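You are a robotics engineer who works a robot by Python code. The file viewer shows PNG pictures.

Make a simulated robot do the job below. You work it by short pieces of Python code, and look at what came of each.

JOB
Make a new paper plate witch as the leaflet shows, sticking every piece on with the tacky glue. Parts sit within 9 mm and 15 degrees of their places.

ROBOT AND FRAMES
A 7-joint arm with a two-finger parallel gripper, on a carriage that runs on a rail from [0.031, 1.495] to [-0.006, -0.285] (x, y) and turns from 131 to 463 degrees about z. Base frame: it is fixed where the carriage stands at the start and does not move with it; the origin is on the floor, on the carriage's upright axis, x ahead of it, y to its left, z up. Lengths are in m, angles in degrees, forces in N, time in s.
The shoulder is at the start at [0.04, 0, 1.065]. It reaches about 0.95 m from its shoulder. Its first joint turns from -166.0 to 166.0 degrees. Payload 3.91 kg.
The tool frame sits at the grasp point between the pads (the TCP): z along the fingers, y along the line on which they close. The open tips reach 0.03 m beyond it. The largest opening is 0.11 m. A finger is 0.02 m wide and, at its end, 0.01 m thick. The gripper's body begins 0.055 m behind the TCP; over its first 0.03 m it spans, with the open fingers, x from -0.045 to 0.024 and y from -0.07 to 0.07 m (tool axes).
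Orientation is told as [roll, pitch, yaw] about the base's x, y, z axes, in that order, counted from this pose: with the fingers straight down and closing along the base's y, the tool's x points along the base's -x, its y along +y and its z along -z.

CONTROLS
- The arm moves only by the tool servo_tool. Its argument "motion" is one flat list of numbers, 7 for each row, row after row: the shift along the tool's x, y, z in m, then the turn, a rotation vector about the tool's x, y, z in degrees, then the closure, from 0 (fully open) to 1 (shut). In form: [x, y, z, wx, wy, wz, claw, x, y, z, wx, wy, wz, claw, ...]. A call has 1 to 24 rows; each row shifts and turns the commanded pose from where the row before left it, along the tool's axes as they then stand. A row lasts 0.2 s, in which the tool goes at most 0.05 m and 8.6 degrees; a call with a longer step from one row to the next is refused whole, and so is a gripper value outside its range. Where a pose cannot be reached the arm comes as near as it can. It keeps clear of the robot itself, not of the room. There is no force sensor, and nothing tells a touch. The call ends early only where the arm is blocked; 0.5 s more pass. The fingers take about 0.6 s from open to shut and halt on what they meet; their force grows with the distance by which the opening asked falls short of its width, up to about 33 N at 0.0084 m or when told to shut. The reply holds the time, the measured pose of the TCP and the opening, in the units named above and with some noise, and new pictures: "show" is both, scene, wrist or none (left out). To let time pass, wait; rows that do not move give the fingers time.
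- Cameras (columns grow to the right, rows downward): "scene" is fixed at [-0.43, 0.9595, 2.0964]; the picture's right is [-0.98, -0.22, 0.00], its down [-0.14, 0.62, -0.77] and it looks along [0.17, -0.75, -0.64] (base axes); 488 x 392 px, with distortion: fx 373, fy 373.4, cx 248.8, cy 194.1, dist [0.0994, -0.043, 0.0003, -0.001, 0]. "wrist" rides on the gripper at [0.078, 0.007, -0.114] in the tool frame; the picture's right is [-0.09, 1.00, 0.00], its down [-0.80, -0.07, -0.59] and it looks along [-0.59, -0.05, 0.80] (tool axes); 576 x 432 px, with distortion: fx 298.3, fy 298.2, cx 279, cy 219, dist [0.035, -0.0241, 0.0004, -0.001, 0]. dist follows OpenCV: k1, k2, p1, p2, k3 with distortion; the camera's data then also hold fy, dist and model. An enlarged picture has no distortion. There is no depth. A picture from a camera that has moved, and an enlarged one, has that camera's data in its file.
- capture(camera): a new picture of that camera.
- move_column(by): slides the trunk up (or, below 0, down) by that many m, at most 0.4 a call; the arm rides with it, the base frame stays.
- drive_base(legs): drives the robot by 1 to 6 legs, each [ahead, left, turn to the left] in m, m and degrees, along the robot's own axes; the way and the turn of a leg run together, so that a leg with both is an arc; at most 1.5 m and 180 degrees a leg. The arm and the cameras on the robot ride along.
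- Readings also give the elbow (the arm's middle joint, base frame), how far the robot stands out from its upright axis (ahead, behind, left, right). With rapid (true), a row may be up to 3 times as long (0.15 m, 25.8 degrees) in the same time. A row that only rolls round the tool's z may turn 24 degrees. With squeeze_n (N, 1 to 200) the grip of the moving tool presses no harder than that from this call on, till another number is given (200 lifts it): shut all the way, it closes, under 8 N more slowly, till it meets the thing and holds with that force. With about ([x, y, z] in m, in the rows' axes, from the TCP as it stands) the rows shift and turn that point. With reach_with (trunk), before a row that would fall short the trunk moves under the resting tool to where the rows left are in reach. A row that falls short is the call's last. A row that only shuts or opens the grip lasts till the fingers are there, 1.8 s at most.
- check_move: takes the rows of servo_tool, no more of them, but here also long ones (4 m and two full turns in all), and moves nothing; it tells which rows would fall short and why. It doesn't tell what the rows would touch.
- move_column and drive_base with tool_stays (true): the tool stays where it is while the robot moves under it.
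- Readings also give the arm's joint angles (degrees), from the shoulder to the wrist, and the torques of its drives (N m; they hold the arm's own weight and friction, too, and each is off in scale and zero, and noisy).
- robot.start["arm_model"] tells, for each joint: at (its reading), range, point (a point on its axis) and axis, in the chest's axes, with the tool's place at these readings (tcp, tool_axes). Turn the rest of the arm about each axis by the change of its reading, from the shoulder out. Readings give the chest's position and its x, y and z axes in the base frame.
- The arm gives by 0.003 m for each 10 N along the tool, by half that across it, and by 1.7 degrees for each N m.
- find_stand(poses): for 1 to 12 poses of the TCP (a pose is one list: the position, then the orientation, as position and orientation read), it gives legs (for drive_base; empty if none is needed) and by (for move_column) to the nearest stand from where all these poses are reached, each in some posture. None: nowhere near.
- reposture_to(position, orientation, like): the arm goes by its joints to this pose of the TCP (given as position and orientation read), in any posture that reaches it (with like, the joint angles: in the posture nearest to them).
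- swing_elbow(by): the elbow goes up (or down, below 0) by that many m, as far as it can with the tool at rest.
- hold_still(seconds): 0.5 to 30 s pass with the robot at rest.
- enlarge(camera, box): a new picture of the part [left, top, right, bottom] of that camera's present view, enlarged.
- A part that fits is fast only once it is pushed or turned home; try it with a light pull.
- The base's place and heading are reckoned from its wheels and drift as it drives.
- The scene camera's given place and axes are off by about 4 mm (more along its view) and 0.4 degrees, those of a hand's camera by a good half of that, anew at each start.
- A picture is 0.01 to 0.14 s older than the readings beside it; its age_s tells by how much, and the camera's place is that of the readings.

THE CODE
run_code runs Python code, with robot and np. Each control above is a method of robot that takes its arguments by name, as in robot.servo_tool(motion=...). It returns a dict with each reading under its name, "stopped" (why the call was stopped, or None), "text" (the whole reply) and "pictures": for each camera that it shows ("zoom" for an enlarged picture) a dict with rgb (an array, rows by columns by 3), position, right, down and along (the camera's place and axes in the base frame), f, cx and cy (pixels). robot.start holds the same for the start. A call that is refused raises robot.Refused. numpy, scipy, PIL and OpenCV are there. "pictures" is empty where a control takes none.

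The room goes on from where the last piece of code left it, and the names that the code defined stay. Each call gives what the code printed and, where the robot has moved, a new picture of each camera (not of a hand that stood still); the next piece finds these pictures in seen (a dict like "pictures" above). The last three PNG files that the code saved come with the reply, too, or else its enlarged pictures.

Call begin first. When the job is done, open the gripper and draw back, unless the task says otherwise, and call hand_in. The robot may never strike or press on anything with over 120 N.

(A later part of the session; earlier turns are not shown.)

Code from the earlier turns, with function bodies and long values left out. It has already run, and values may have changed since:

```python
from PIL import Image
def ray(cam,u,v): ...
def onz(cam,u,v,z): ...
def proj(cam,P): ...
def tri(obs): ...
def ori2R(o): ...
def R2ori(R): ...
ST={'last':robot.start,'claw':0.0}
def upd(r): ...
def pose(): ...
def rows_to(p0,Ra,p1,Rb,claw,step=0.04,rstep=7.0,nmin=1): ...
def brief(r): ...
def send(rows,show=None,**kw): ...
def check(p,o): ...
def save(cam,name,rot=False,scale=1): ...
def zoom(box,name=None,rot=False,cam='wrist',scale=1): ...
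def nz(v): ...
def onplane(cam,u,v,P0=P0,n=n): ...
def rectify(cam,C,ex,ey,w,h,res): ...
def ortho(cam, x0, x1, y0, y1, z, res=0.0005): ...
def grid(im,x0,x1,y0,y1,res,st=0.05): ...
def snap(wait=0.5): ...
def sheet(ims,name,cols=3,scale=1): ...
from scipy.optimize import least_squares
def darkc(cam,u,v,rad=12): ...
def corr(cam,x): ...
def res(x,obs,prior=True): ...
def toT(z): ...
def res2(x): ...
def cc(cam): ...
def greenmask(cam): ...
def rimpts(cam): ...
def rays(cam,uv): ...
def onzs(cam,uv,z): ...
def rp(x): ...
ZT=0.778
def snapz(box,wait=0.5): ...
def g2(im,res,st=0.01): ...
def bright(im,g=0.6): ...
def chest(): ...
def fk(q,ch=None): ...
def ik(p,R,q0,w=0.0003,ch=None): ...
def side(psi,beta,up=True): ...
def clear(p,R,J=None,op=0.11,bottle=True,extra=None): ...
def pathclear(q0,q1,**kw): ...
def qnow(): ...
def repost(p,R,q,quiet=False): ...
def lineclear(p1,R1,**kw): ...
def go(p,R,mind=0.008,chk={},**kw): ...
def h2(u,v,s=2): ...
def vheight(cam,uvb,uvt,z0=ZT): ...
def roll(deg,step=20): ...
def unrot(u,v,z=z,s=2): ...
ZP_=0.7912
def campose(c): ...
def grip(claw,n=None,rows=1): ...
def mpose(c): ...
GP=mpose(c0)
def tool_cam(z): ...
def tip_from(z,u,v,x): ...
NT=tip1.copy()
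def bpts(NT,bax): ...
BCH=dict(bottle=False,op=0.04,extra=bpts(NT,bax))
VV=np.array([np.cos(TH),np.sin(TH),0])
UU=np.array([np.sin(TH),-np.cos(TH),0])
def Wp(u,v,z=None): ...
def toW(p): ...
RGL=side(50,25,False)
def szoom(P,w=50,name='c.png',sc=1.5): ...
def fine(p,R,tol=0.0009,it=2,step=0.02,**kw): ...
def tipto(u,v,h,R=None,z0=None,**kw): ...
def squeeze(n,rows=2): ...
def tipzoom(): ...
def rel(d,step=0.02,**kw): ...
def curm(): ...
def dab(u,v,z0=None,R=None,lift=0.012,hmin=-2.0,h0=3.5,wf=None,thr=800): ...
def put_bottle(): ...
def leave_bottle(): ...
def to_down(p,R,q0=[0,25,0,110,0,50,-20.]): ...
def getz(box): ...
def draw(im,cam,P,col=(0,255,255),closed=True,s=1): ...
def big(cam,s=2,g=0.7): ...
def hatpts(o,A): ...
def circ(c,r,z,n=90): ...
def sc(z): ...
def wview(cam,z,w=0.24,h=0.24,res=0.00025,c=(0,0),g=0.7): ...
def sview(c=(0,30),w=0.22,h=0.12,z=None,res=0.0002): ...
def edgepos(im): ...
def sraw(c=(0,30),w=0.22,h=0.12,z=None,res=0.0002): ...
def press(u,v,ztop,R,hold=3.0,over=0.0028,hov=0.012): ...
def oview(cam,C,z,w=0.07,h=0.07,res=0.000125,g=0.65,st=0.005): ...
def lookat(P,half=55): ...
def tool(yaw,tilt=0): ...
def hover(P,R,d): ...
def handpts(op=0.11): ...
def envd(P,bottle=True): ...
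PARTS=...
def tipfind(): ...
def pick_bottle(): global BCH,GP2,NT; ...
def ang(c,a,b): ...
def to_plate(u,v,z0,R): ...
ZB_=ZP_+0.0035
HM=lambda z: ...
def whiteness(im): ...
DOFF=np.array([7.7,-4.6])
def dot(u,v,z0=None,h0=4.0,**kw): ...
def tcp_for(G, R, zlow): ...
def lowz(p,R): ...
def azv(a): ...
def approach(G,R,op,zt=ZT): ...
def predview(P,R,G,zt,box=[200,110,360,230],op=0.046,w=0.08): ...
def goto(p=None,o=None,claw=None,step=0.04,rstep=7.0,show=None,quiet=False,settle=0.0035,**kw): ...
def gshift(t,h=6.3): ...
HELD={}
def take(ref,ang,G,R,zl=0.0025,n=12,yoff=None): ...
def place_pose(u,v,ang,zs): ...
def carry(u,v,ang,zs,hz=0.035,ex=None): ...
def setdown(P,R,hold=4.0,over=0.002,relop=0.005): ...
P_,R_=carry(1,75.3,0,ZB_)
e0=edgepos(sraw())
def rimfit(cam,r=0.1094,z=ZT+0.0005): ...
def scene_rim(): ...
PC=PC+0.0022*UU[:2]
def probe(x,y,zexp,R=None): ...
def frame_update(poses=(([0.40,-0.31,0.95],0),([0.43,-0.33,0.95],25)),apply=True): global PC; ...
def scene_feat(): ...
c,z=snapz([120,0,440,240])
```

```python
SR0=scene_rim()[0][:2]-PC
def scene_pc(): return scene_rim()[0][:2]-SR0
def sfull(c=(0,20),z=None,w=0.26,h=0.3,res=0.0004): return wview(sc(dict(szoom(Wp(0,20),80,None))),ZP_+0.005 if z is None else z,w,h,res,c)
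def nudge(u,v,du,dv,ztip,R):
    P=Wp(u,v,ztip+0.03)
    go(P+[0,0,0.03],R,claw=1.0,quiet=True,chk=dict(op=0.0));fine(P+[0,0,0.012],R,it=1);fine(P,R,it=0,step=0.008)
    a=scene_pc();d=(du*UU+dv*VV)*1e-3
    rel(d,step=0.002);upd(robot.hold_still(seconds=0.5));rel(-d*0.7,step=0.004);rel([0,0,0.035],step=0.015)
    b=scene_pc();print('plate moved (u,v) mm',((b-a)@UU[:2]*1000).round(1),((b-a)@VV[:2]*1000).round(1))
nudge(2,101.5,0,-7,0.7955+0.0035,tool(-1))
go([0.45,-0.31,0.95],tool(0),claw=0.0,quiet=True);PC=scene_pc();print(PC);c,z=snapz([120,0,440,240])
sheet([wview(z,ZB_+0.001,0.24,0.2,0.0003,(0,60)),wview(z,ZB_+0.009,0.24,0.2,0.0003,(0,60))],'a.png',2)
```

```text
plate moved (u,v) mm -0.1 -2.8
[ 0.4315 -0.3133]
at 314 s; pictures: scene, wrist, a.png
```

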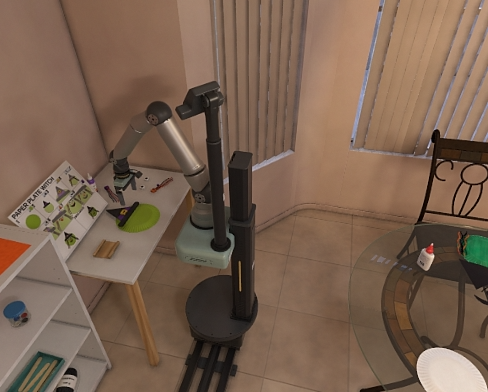

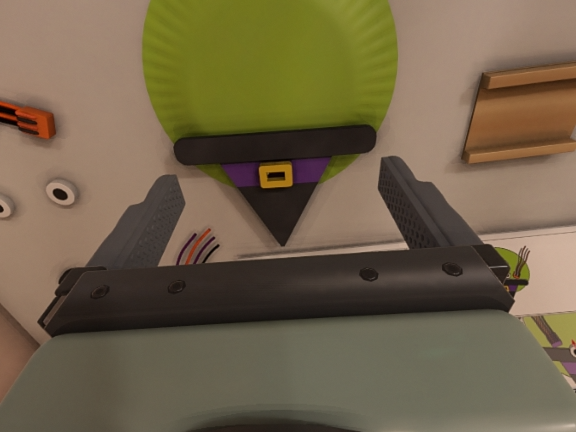

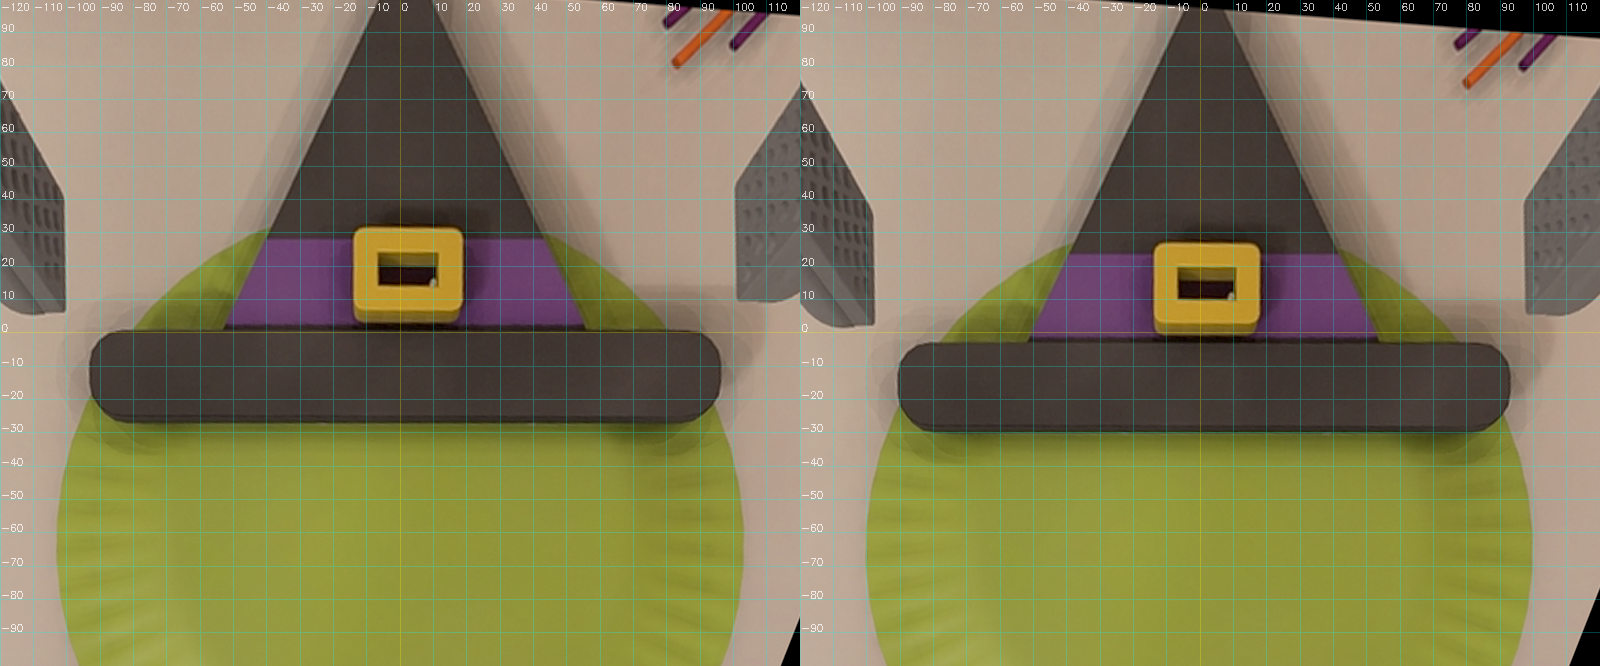

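```python
ZTt=0.779;ZPt=0.7925
def glue_trip(spots,view=None):
    global GP
    pick_bottle()
    u,v=spots[0];to_plate(u-DOFF[0],v-DOFF[1],ZP_+0.008,RGL)
    I=[dot(u,v,lift=0.02) for u,v in spots]
    rel([0,0,0.02])
    cu,cv=np.mean(spots,0);im=sview((round(cu),round(cv)),0.10,0.07,ZP_+0.001,0.000161)
    sheet(I+[im],'b.png',len(I)+1)
glue_trip([(59,13)])
```

```text
grasp err [-0.2942 -0.1656 -0.6303]
t 323.9 p [0.7494, -0.4615, 0.8352] o [0.6, 78.3, -164.6] open 0.0375 stopped None
tip px 183 74 0.96 [ 0.0723  0.0004 -0.004 ] 0.0379
t 330.4 p [0.4717, -0.3402, 0.9527] o [-0.2, -64.7, 50.7] open 0.0379 stopped None
[17.4, 33.9, -19.9, 128.2, -90.3, -74.9, 21.0]
tip [50.8143 16.5694  4.8281]
(np.float64(51.3), np.float64(17.6)) [(np.float64(4.8), np.float64(4.8), 102), (np.float64(3.8), np.float64(3.8), 101), (np.float64(2.8), np.float64(2.3), 8697)] t 334.9
at 336 s; pictures: scene, wrist, b.png
```

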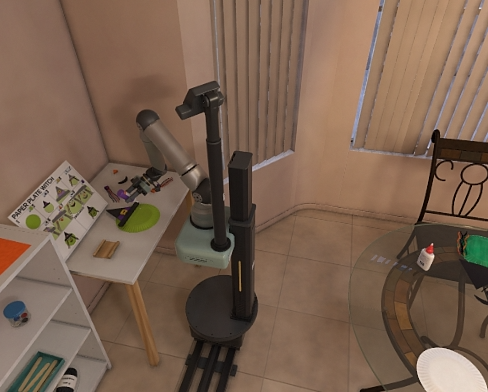

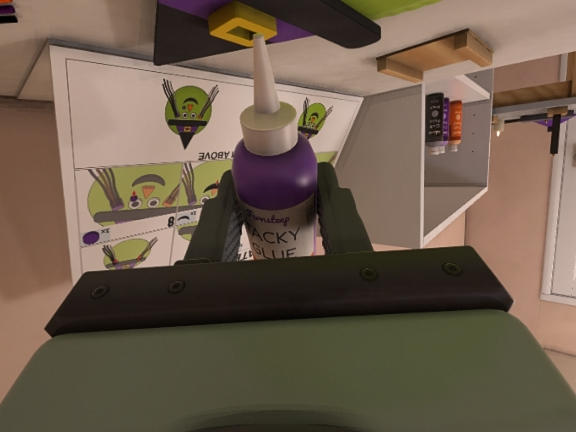

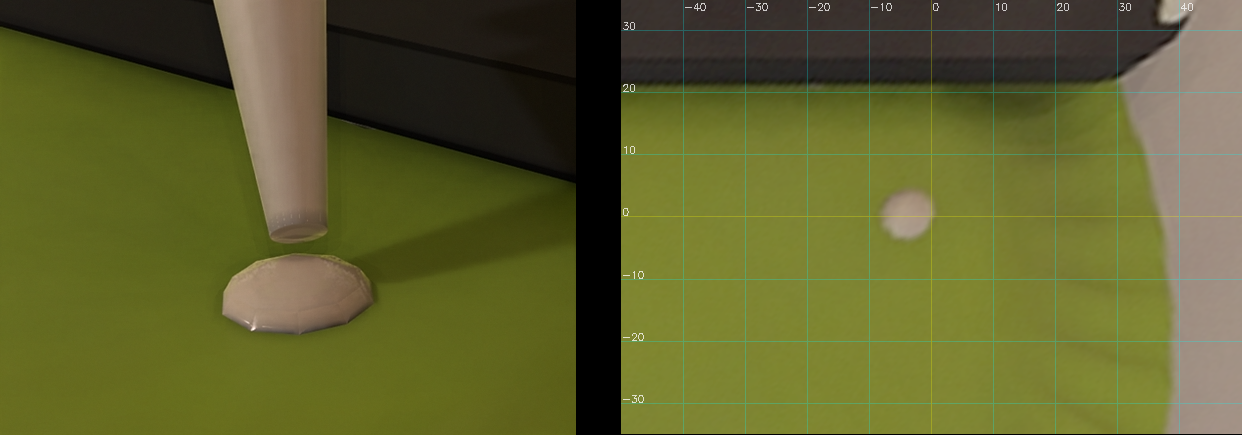

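```python
def put_bottle():
    p,R=pose();G=GP[0]-[0,0,NT[0]-0.0712]
    go([p[0],p[1],0.95],R,chk=BCH,quiet=True,step=0.045)
    roll(-180,22)
    go([0.66,-0.485,0.91],side(15,14),chk=BCH,quiet=True,step=0.045,rstep=8)
    go(G+[0,0,0.012],GP[1],chk=BCH,quiet=True,step=0.03,mind=0.005)
    p,R=fine(G+[0,0,0.003],GP[1],it=1)
    goto(G-[0,0,0.0003],GP[1],quiet=True)
    print('put',((curm()[0]-G)*1000).round(1))
    grip(0.38);z,u,v,m=tipfind();print('tip px after release',u,v,round(m,2))
    if m<0.6 or abs(u-180)>40 or abs(v-94)>45: raise Exception('bottle?')
def approach(G,R,op,mind=0.006):
    P=tcp_for(G,R,ZTt+0.003)
    go(P+[0,0,0.045],R,claw=1-op/0.11,chk=dict(op=op),quiet=True,mind=mind,step=0.025)
    print({k:round(v,3) for k,v in clear(P,R,op=op).items()})
    p,Rm=fine(P+[0,0,0.018],R,it=1,step=0.015);return P
put_bottle();leave_bottle()
Rp=tool(-40.8,22);Gp=PARTS['hp'][0]+0.002*azv(-40.8)
to_down([0.63,-0.50,0.93],Rp,[12,45,-10,90,0,30,20.])
Pp=approach(Gp,Rp,0.034)
Image.fromarray(predview(Pp,Rp,Gp,ZT+0.012,[190,90,370,225],op=0.034)).save('a.png');print(ST['last']['t'])
zoom([80,140,160,220],'c.png',False,'scene',1.5)
```

```text
t 339.6 p [0.4719, -0.34, 0.9497] o [-0.2, 65.1, -130.2] open 0.0379 stopped None
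[16.6, 34.4, -20.9, 128.7, -89.4, -75.7, -159.4]
put [0.8 0.  0.5]
t 344.7 p [0.7498, -0.4623, 0.8338] o [0.8, 78.0, -164.3] open 0.0676 stopped None
tip px after release 180 53 0.99
t 350.6 p [0.6313, -0.5, 0.9302] o [-0.2, -22.0, -40.7] open 0.0676 stopped None
[10.2, 41.2, -13.2, 90.8, 0.9, 28.3, 21.2]
{'table': 0.004, 'wallY': 0.19, 'wallX': 0.084, 'leaf': 0.013, 'shelf': 0.459, 'bottle': 0.009}
353.0
at 353 s; pictures: scene, wrist, a.png, c.png
```

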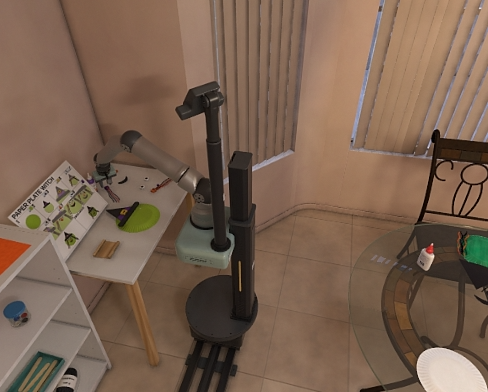

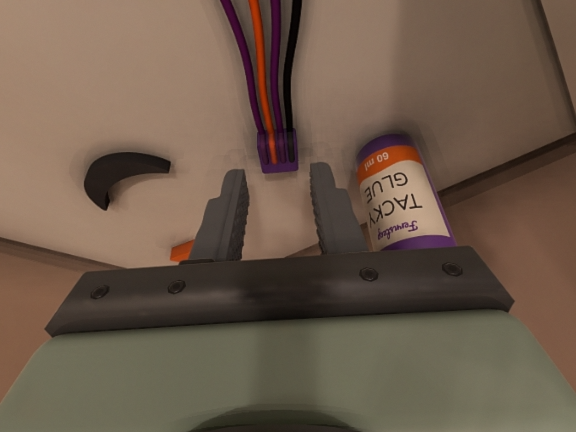

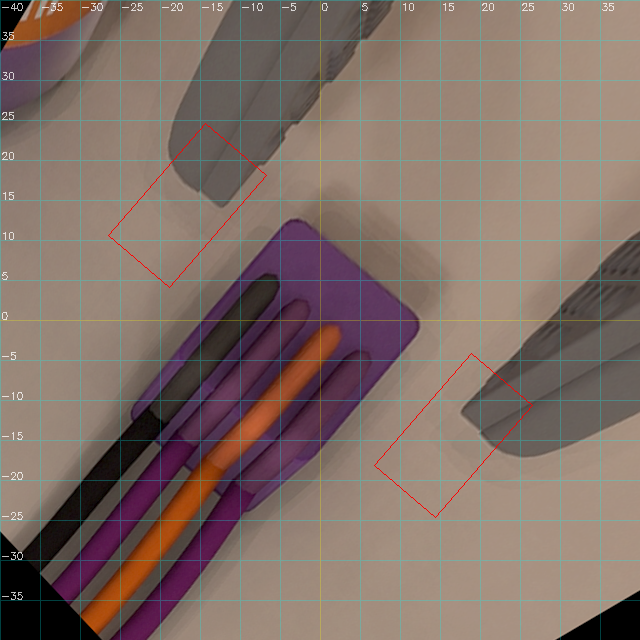

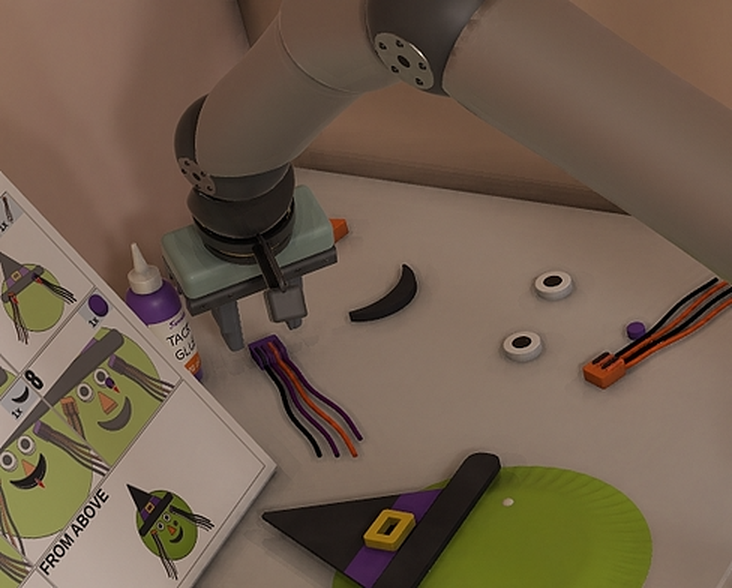

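```python
def take(ref,ang,G,R,zl=0.0035,n=15,yoff=None,lift=0.03):
    P=tcp_for(G,R,ZTt+zl)
    fine(P+[0,0,0.011],R,it=0)
    p,Rm=fine(P,R,it=1,step=0.008);print('take err',((p-P)*1000).round(1))
    grip(1.0,n);pg,Rg=curm()
    off=Rg.T@(np.r_[ref[0],ref[1],ZTt]-(pg+p)/2)
    if yoff is not None: off[1]=yoff
    HELD.update(off=off,R=R,Rm=Rg,ang=ang,z0=getz([190,110,370,245]),op=ST['last']['opening'])
    rel([0,0,lift],step=0.015);HELD['z1']=getz([190,110,370,245]);print('off',off,'open',ST['last']['opening'])
def setdown(P,R,hold=4.0,over=0.001,relop=0.005):
    p,Rm=fine(P+[0,0,0.003],R,it=1,step=0.005)
    rel([0,0,P[2]-over-p[2]],step=0.002,settle=0.01)
    r=upd(robot.hold_still(seconds=hold));p2=curm()[0];print('set err',((p2-P)*1000).round(1),'t',r['t'])
    zA=getz([190,110,370,245])
    grip(1-(HELD['op']+relop)/0.11)
    zB=getz([190,110,370,245]);sheet([zA,zB],'b.png',2)
    rel([0,0,0.025],step=0.01)
ref=Gp+[-0.0028,0.0028,0]
take(ref,-41.0,ref+0.0025*azv(-41),tool(-41,22),yoff=0)
p,R=pose();go(p+[-0.05,0.0,0.02],R,chk=dict(op=0.021),step=0.03,quiet=True)
PC=scene_pc()
P_,R_=carry(59,13,25,ZPt)
z=getz([150,20,410,245]);sheet([HELD['z0'],HELD['z1'],z,wview(z,ZPt+0.019,0.07,0.054,0.000125,(59,13))],'a.png',2)
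```

```text
take err [-0.7 -1.7 -1.1]
t 356.2 p [0.6957, -0.4941, 0.8121] o [0.2, -21.8, -41.2] open 0.0213 stopped None
off [0.0054 0.     0.0343] open 0.0213
hover err [ 0.1 -0.1  7.5] t 362.1 [49.9, 36.8, 29.2, 132.5, -22.1, 0.7, -29.8]
at 362 s; pictures: scene, wrist, a.png
```

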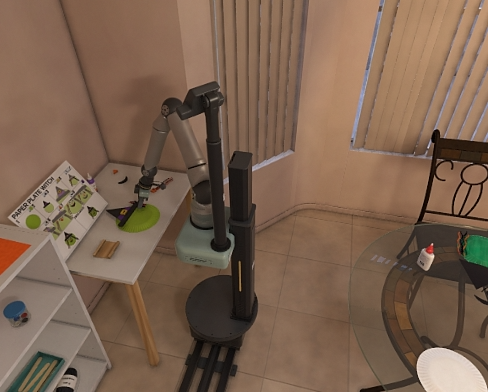

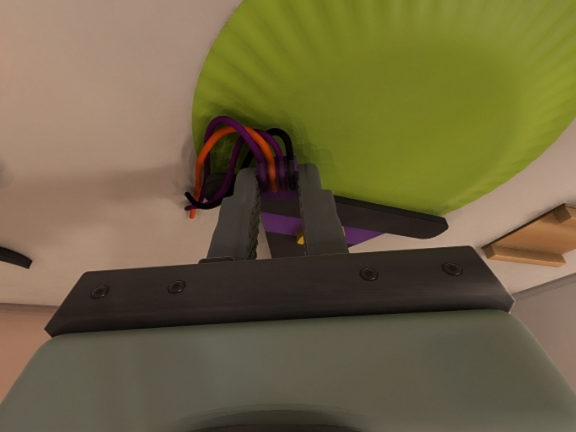

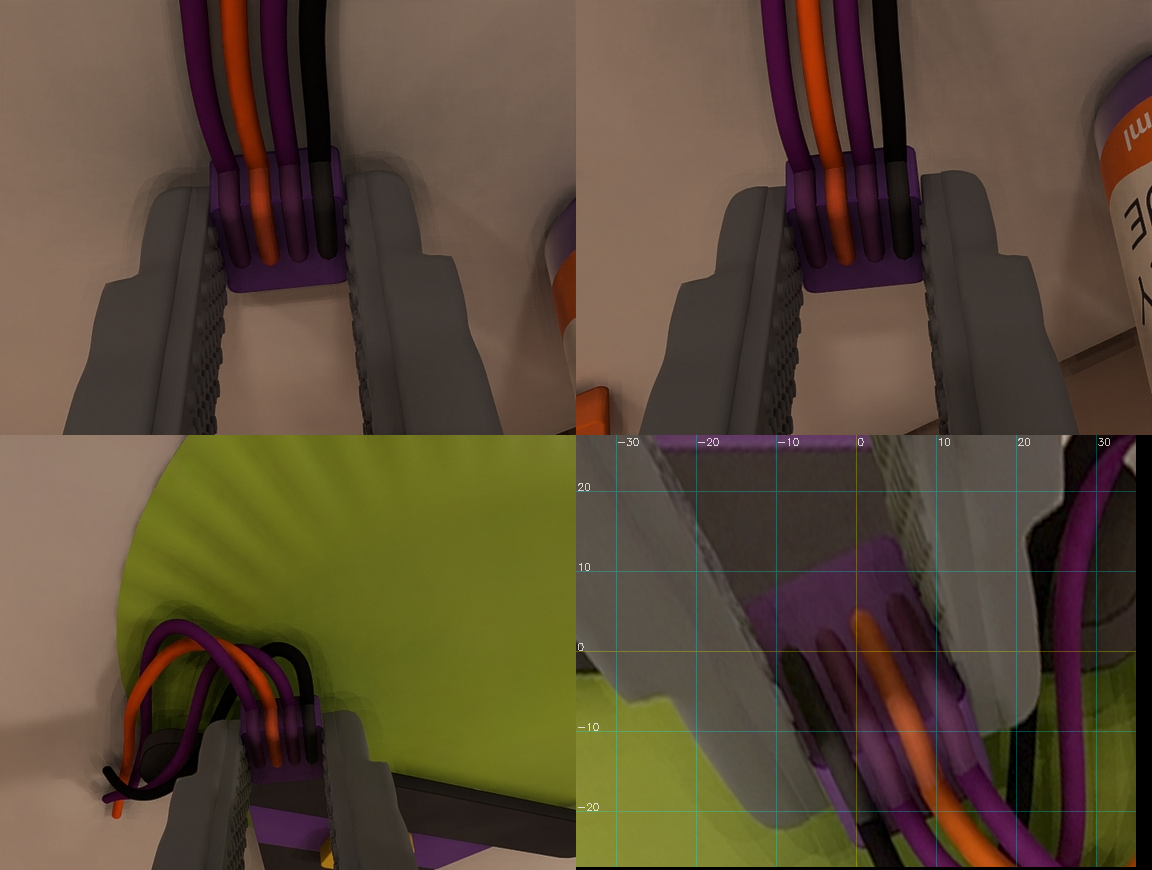

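```python
dS=np.sin(np.radians(25))*UU-np.cos(np.radians(25))*VV
chk=dict(op=0.021)
go(P_+[0,0,0.06]+0.01*dS,R_,chk=chk,step=0.025,quiet=True)
r=go(P_+[0,0,0.135]+0.075*dS,R_,chk=chk,step=0.025);print(r['joint angles'])
upd(robot.hold_still(seconds=0.5))
szoom(Wp(80,-40,0.84),80,'c.png',2)
```

```text
t 364.9 p [0.368, -0.4072, 0.9617] o [0.0, -22.1, 24.3] open 0.0213 stopped None
[99.7, 24.3, 73.5, 139.1, -14.9, 20.8, -41.6]
at 366 s; pictures: scene, wrist, c.png
```

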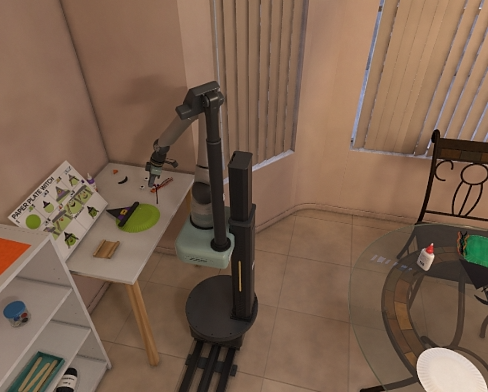

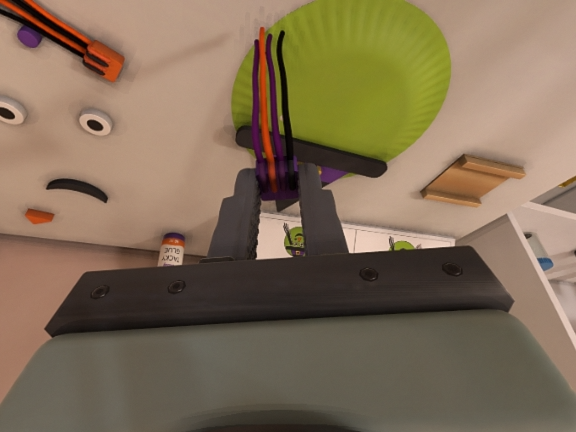

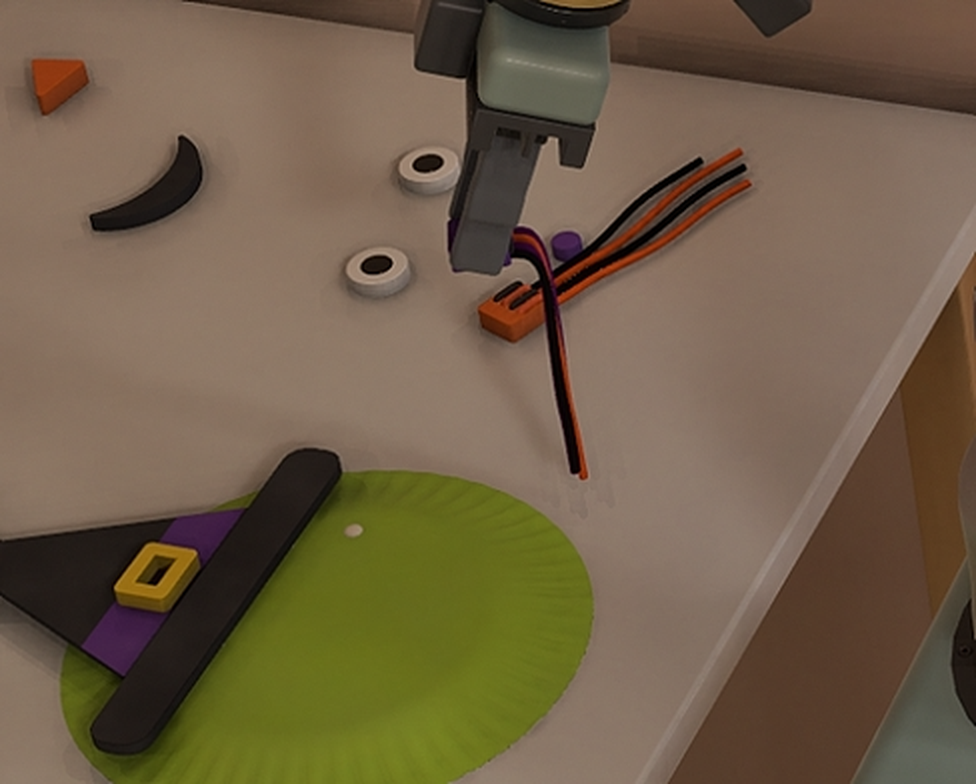

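```python
def lay(P,R,dS,chk):
    pts=[(0.115,0.105),(0.11,0.085),(0.075,0.05),(0.035,0.022),(0.0,0.010)]
    p0,Ra=pose();rows=[]
    for s_,h in pts:
        p1=P+s_*dS+[0,0,h];c,q,e=lineclear(p1,R,**chk);assert min(c.values())>0.008 and e<0.002,(c,q,e)
        rows+=rows_to(p0,Ra,p1,R,ST['claw'],0.016,6);p0,Ra=p1,R
    r=send(rows);r=upd(robot.hold_still(seconds=0.5));print(((np.array(r['position'])-P)*1000).round(1),r['joint angles'],r['t'])
lay(P_,R_,dS,chk)
pc=scene_pc();print((pc-PC)*1000)
szoom(Wp(60,-20),80,'c.png',2)
```

```text
[-0.8 -0.3  9.1] [50.7, 36.9, 30.0, 132.9, -20.2, 0.2, -32.3] 371.9
[ 0.2583 -0.4036]
at 372 s; pictures: scene, wrist, c.png
```

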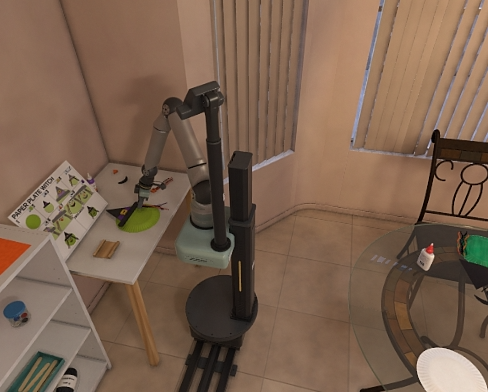

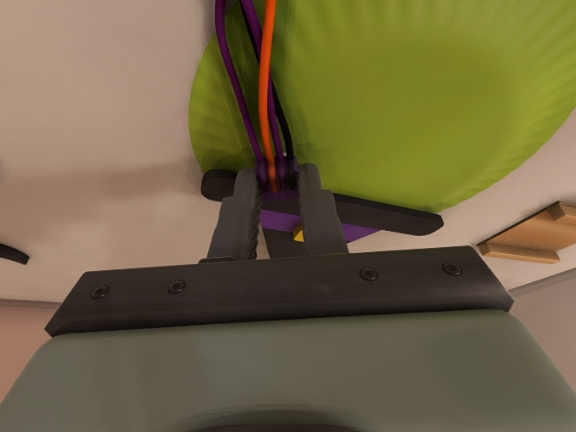

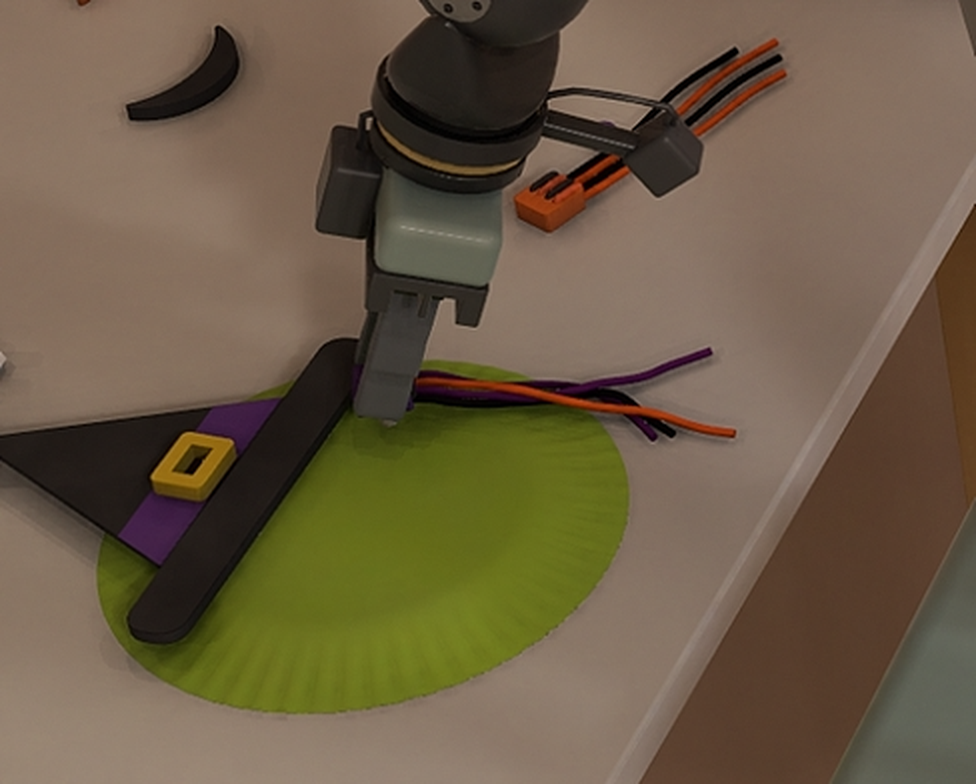

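```python
setdown(P_,R_,over=0.0008)
pc=scene_pc();print((pc-PC)*1000)
go([0.42,-0.36,0.90],tool(15),claw=0.3,quiet=True,step=0.03,rstep=6)
c,z=snapz([130,20,430,245])
Image.fromarray(wview(z,ZPt+0.012,0.12,0.12,0.00015,(59,13))).save('a.png')
```

```text
set err [ 0.5 -0.8 -0.2] t 377.5
t 378.1 p [0.4373, -0.3767, 0.8263] o [0.1, -22.0, 23.6] open 0.0259 stopped None
[ 0.3271 -0.2193]
at 381 s; pictures: scene, wrist, b.png, a.png
```

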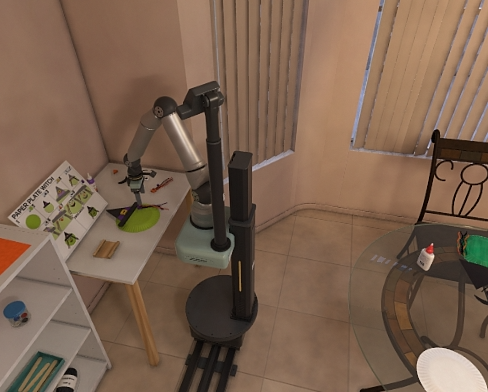

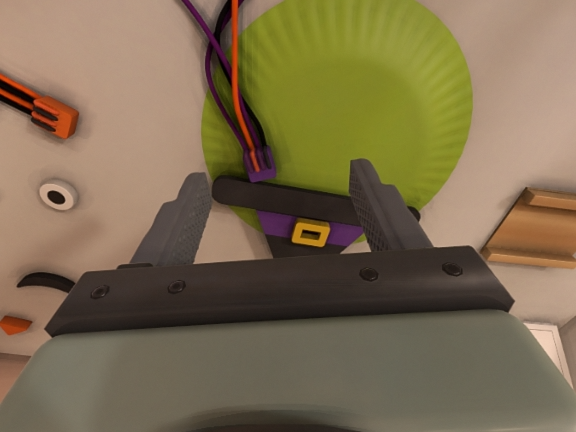

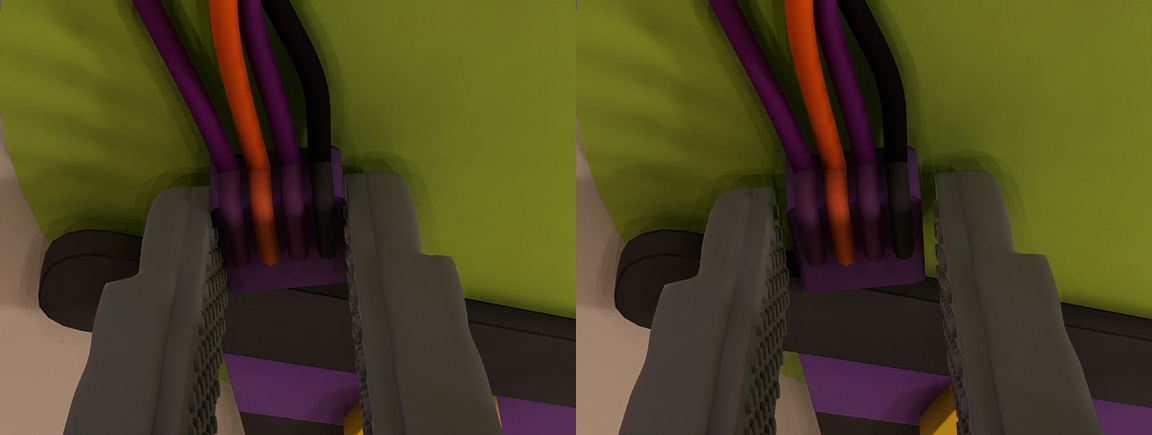

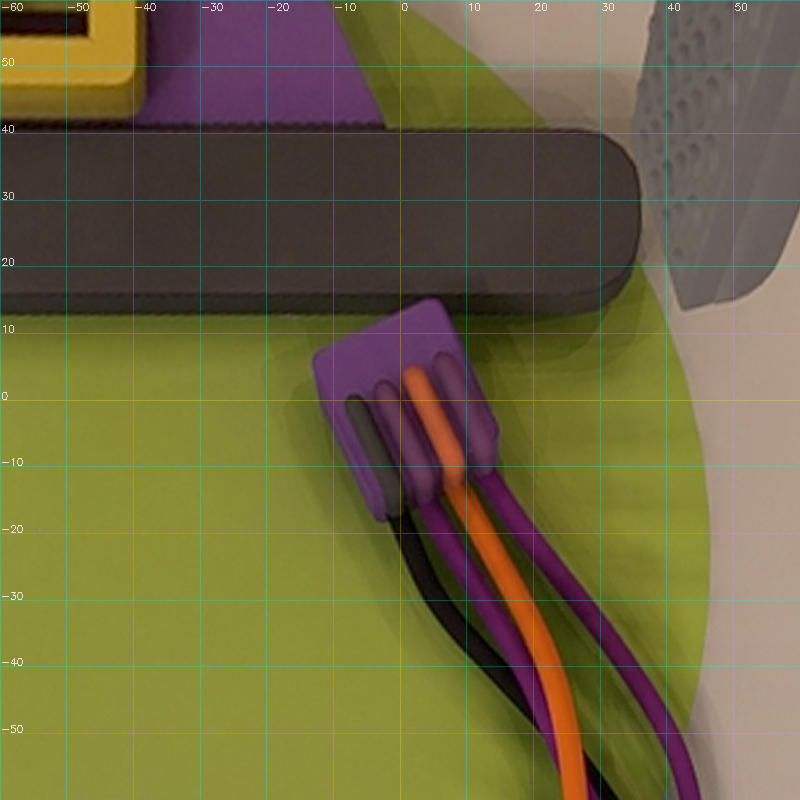

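```python
press(57,15,ZPt+0.012,tool(24),hold=3,over=0.0022)
rel([0,0,0.03]);pc=scene_pc();print('plate shift',(pc-PC)*1000);PC=pc
def hatangle():
    im=sraw((0,30),0.22,0.12,ZP_+0.006);g=im.astype(float)[...,1];us=np.r_[np.arange(370,760,30)];vs=[]
    for u0 in us:
        col=g[240:340,u0:u0+20].mean(1);d=np.diff(col);k=np.argmax(np.convolve(d,np.ones(3),'same'));k=np.clip(k,4,len(d)-5);w=np.clip(d[k-4:k+5],0,None);vs.append((300-(240+k-4+(w*np.arange(9)).sum()/w.sum()))*0.2)
    f=np.polyfit((us+10-550)*0.2,vs,1);return np.degrees(f[0]),f[1],np.std(np.polyval(f,(us+10-550)*0.2)-vs)
go([0.46,-0.40,0.97],tool(0),quiet=True)
print('hat angle',hatangle())
glue_trip([(-57,13)])
```

```text
press (57, 15) tip z 0.8026 expected 0.8045 dtq [0.75 0.28] t 387.9
plate shift [ 0.3798 -0.323 ]
hat angle (np.float64(0.2193640770959382), np.float64(0.7599349208132357), np.float64(0.03288135258071216))
grasp err [ 0.2209 -0.1235  0.7705]
t 400.5 p [0.7502, -0.4605, 0.8357] o [0.0, 78.1, -165.3] open 0.0375 stopped None
tip px 182 84 0.95 [ 0.0718  0.0003 -0.004 ] 0.0377
t 407.5 p [0.4727, -0.2228, 0.955] o [0.4, -64.9, 49.8] open 0.0377 stopped None
[17.3, 28.2, -1.0, 137.8, -75.5, -61.0, 15.3]
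tip [-64.6265  16.9071   3.7878]
(np.float64(-64.7), np.float64(17.6)) [(np.float64(3.8), np.float64(3.8), 8244)] t 409.7
at 411 s; pictures: scene, wrist, b.png
```

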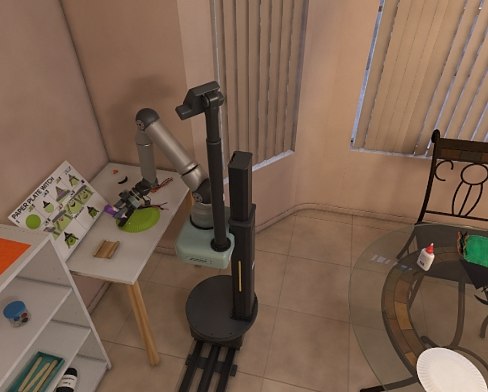

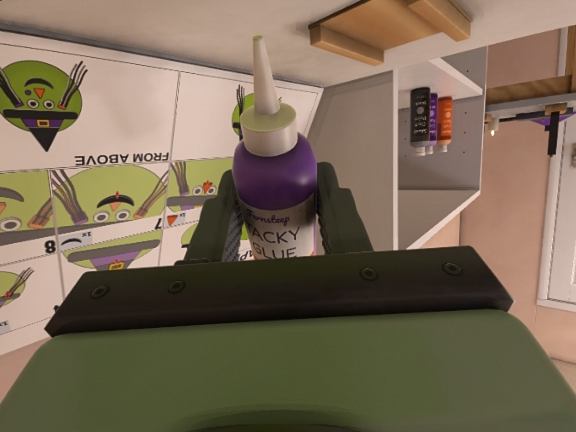

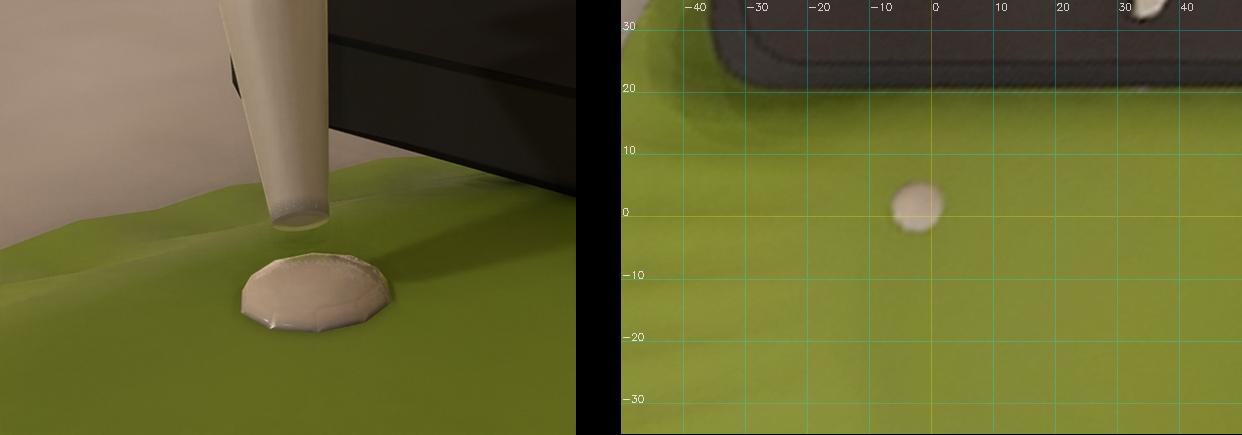

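```python
DOFF=np.array([5.5,-4.2])
put_bottle();leave_bottle()
Ro=tool(66.7);Go=PARTS['ho'][0]
to_down([0.46,-0.52,0.92],Ro,[30,35,0,108,0,40,-90.])
Po=approach(Go,Ro,0.036)
Image.fromarray(predview(Po,Ro,Go,ZT+0.011,[190,90,370,225],op=0.036)).save('a.png');print(ST['last']['t'])
```

```text
t 414.4 p [0.4733, -0.223, 0.9503] o [-0.5, 64.9, -130.7] open 0.0377 stopped None
[6.3, 29.6, -12.9, 137.8, -73.6, -66.4, -163.7]
put [0.2 0.3 0.7]
t 419.8 p [0.7492, -0.4607, 0.8354] o [-1.9, 78.2, -166.9] open 0.0686 stopped None
tip px after release 175 87 0.95
t 424.7 p [0.4595, -0.52, 0.9202] o [-0.1, 0.1, 66.7] open 0.0686 stopped None
[32.6, 31.6, 1.7, 106.7, -1.4, 41.6, -96.9]
{'table': 0.004, 'wallY': 0.106, 'wallX': 0.314, 'leaf': 0.148, 'shelf': 0.566, 'bottle': 0.236}
427.7
at 428 s; pictures: scene, wrist, a.png
```

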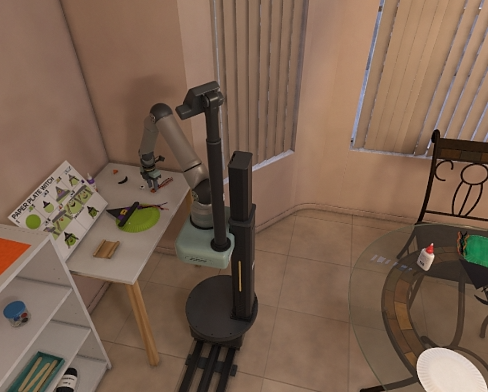

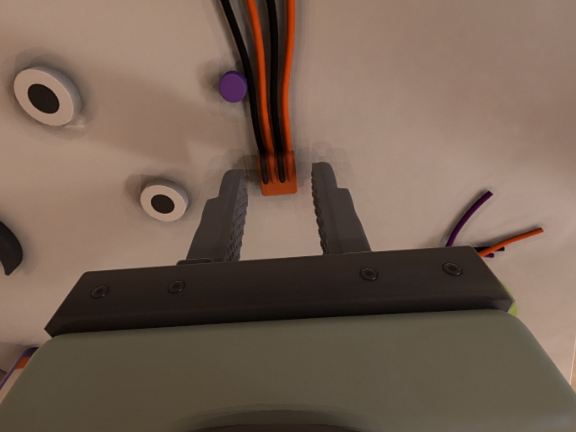

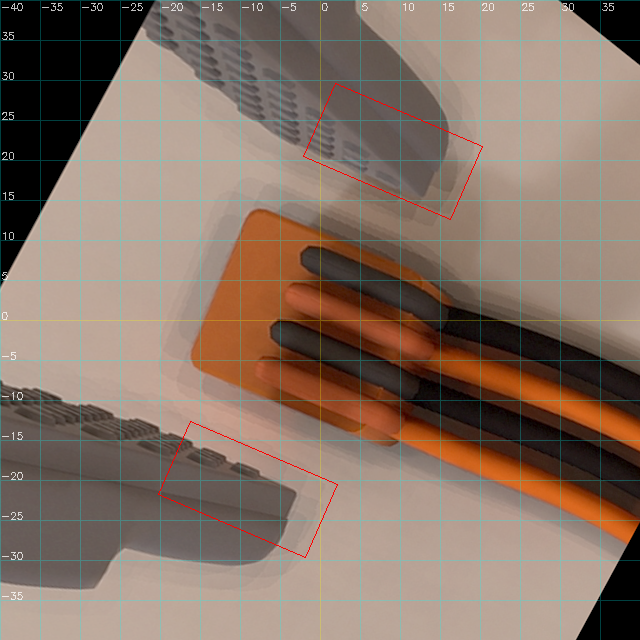

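```python
ref=Go+[0,0.0015,0]
take(ref,66.9,ref-0.004*azv(66.9),tool(66.9),yoff=0,lift=0.02)
chk=dict(op=0.021);p,R=pose()
go(p+[0,0,0.06]-0.03*azv(66.9),R,chk=chk,step=0.02,quiet=True)
go(p+[0,0,0.14]-0.035*azv(66.9),R,chk=chk,step=0.025,quiet=True)
PC=scene_pc()
P_,R_=place_pose(-59,13,-25,ZPt)
dS=-np.sin(np.radians(25))*UU-np.cos(np.radians(25))*VV
r=go(P_+[0,0,0.15]+0.11*dS,R_,chk=chk,step=0.035,rstep=7);print(r['joint angles'])
upd(robot.hold_still(seconds=0.8))
lay(P_,R_,dS,chk)
pc=scene_pc();print((pc-PC)*1000)
z=getz([150,20,410,245]);sheet([HELD['z0'],HELD['z1'],z,wview(z,ZPt+0.020,0.07,0.054,0.000125,(-59,13))],'a.png',2)
szoom(Wp(0,-10),90,'c.png',2)
```

```text
take err [-1.   0.7 -0.3]
t 430.3 p [0.4379, -0.5356, 0.8122] o [-0.1, 0.1, 66.8] open 0.0211 stopped None
off [-0.0038  0.      0.0331] open 0.0211
t 437.3 p [0.3427, -0.2037, 0.9734] o [0.1, 0.1, -26.3] open 0.0211 stopped None
[-4.9, 4.3, 5.4, 138.4, -0.5, 37.4, 36.7]
[ 1.9  0.6 11.7] [1.4, 33.3, 2.9, 124.9, -5.1, 21.5, 31.4] 443.4
[-1.6268  0.0049]
at 443 s; pictures: scene, wrist, a.png, c.png
```

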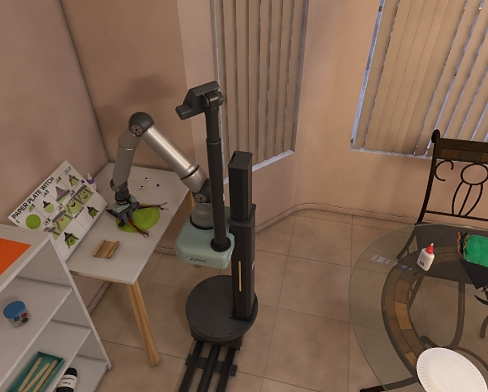

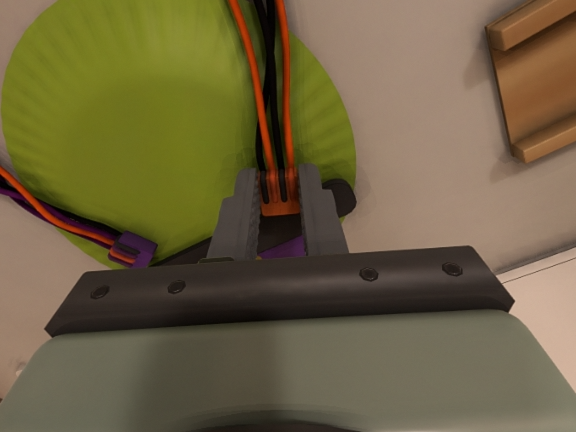

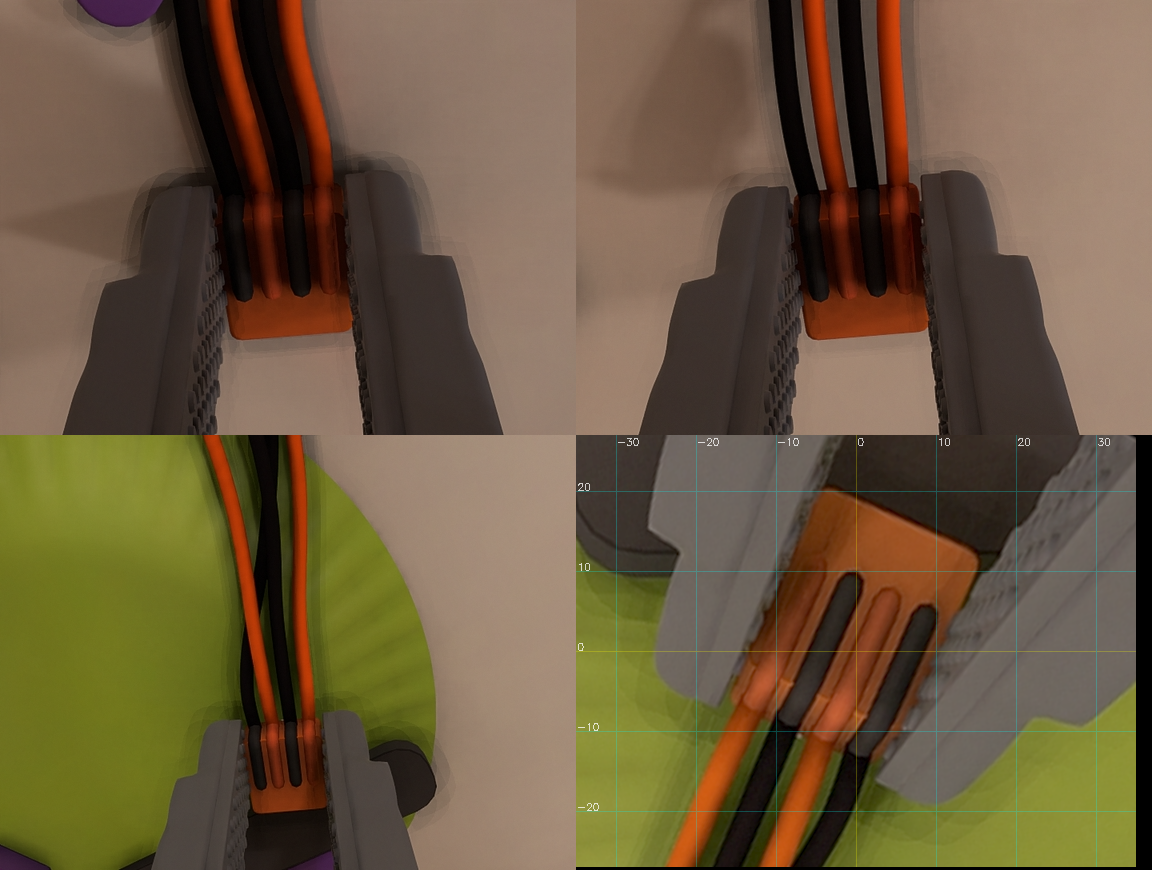

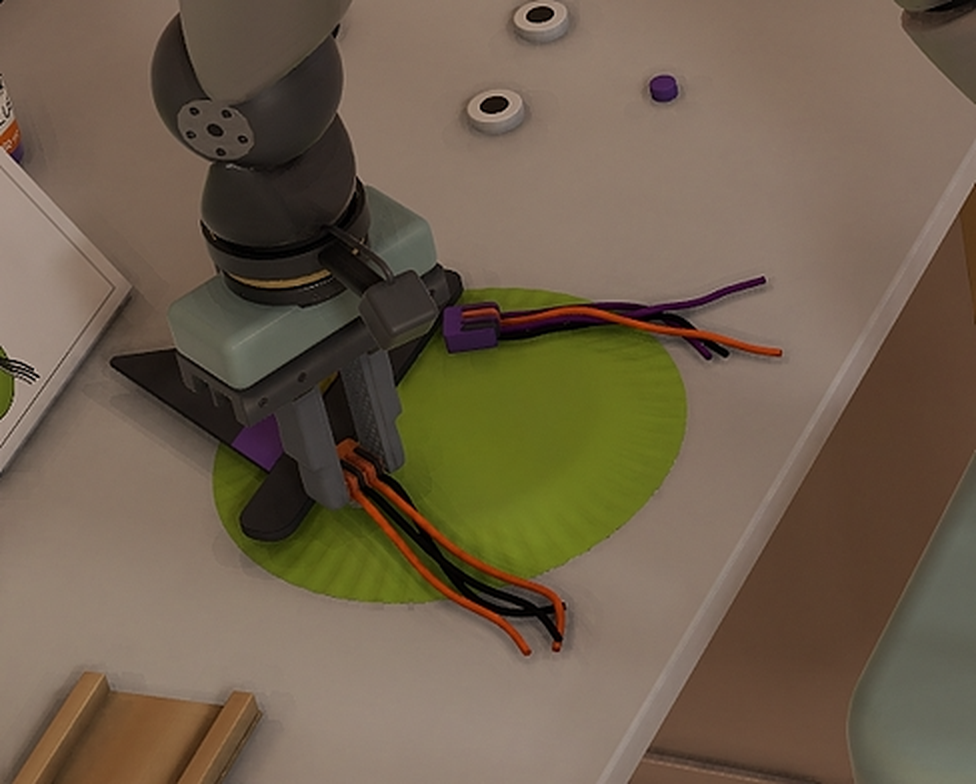

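```python
setdown(P_-0.002*VV-0.0005*UU,R_,over=0.0008)
press(-57,15,ZPt+0.010,tool(-26),hold=3,over=0.0025)
rel([0,0,0.02])
press(57,15,ZPt+0.010,tool(10),hold=3,over=0.0025)
rel([0,0,0.03])
c=frame_update(apply=False);print(PC,scene_pc())
go([0.41,-0.31,0.95],tool(0),claw=0.0,quiet=True);c,z=snapz([120,0,440,240]);print(hatangle())
sheet([wview(z,ZPt+0.010,0.24,0.2,0.00025,(0,10))],'a.png',1)
```

```text
set err [-0.2 -1.1 -0.5] t 448.7
t 449.7 p [0.4398, -0.2536, 0.8256] o [0.0, 0.2, -26.2] open 0.0261 stopped None
press (-57, 15) tip z 0.803 expected 0.8025 dtq [2.23 0.89] t 457.7
press (57, 15) tip z 0.8028 expected 0.8025 dtq [2.27 0.7 ] t 466.3
[ 0.4326 -0.3147  0.1096] 71
[ 0.4258 -0.3103  0.1019] 23
[ 0.4319 -0.3137] [ 0.4308 -0.3138]
(np.float64(0.19331597048798452), np.float64(0.89395722969956), np.float64(0.0462024891662178))
at 474 s; pictures: scene, wrist, b.png, a.png
```

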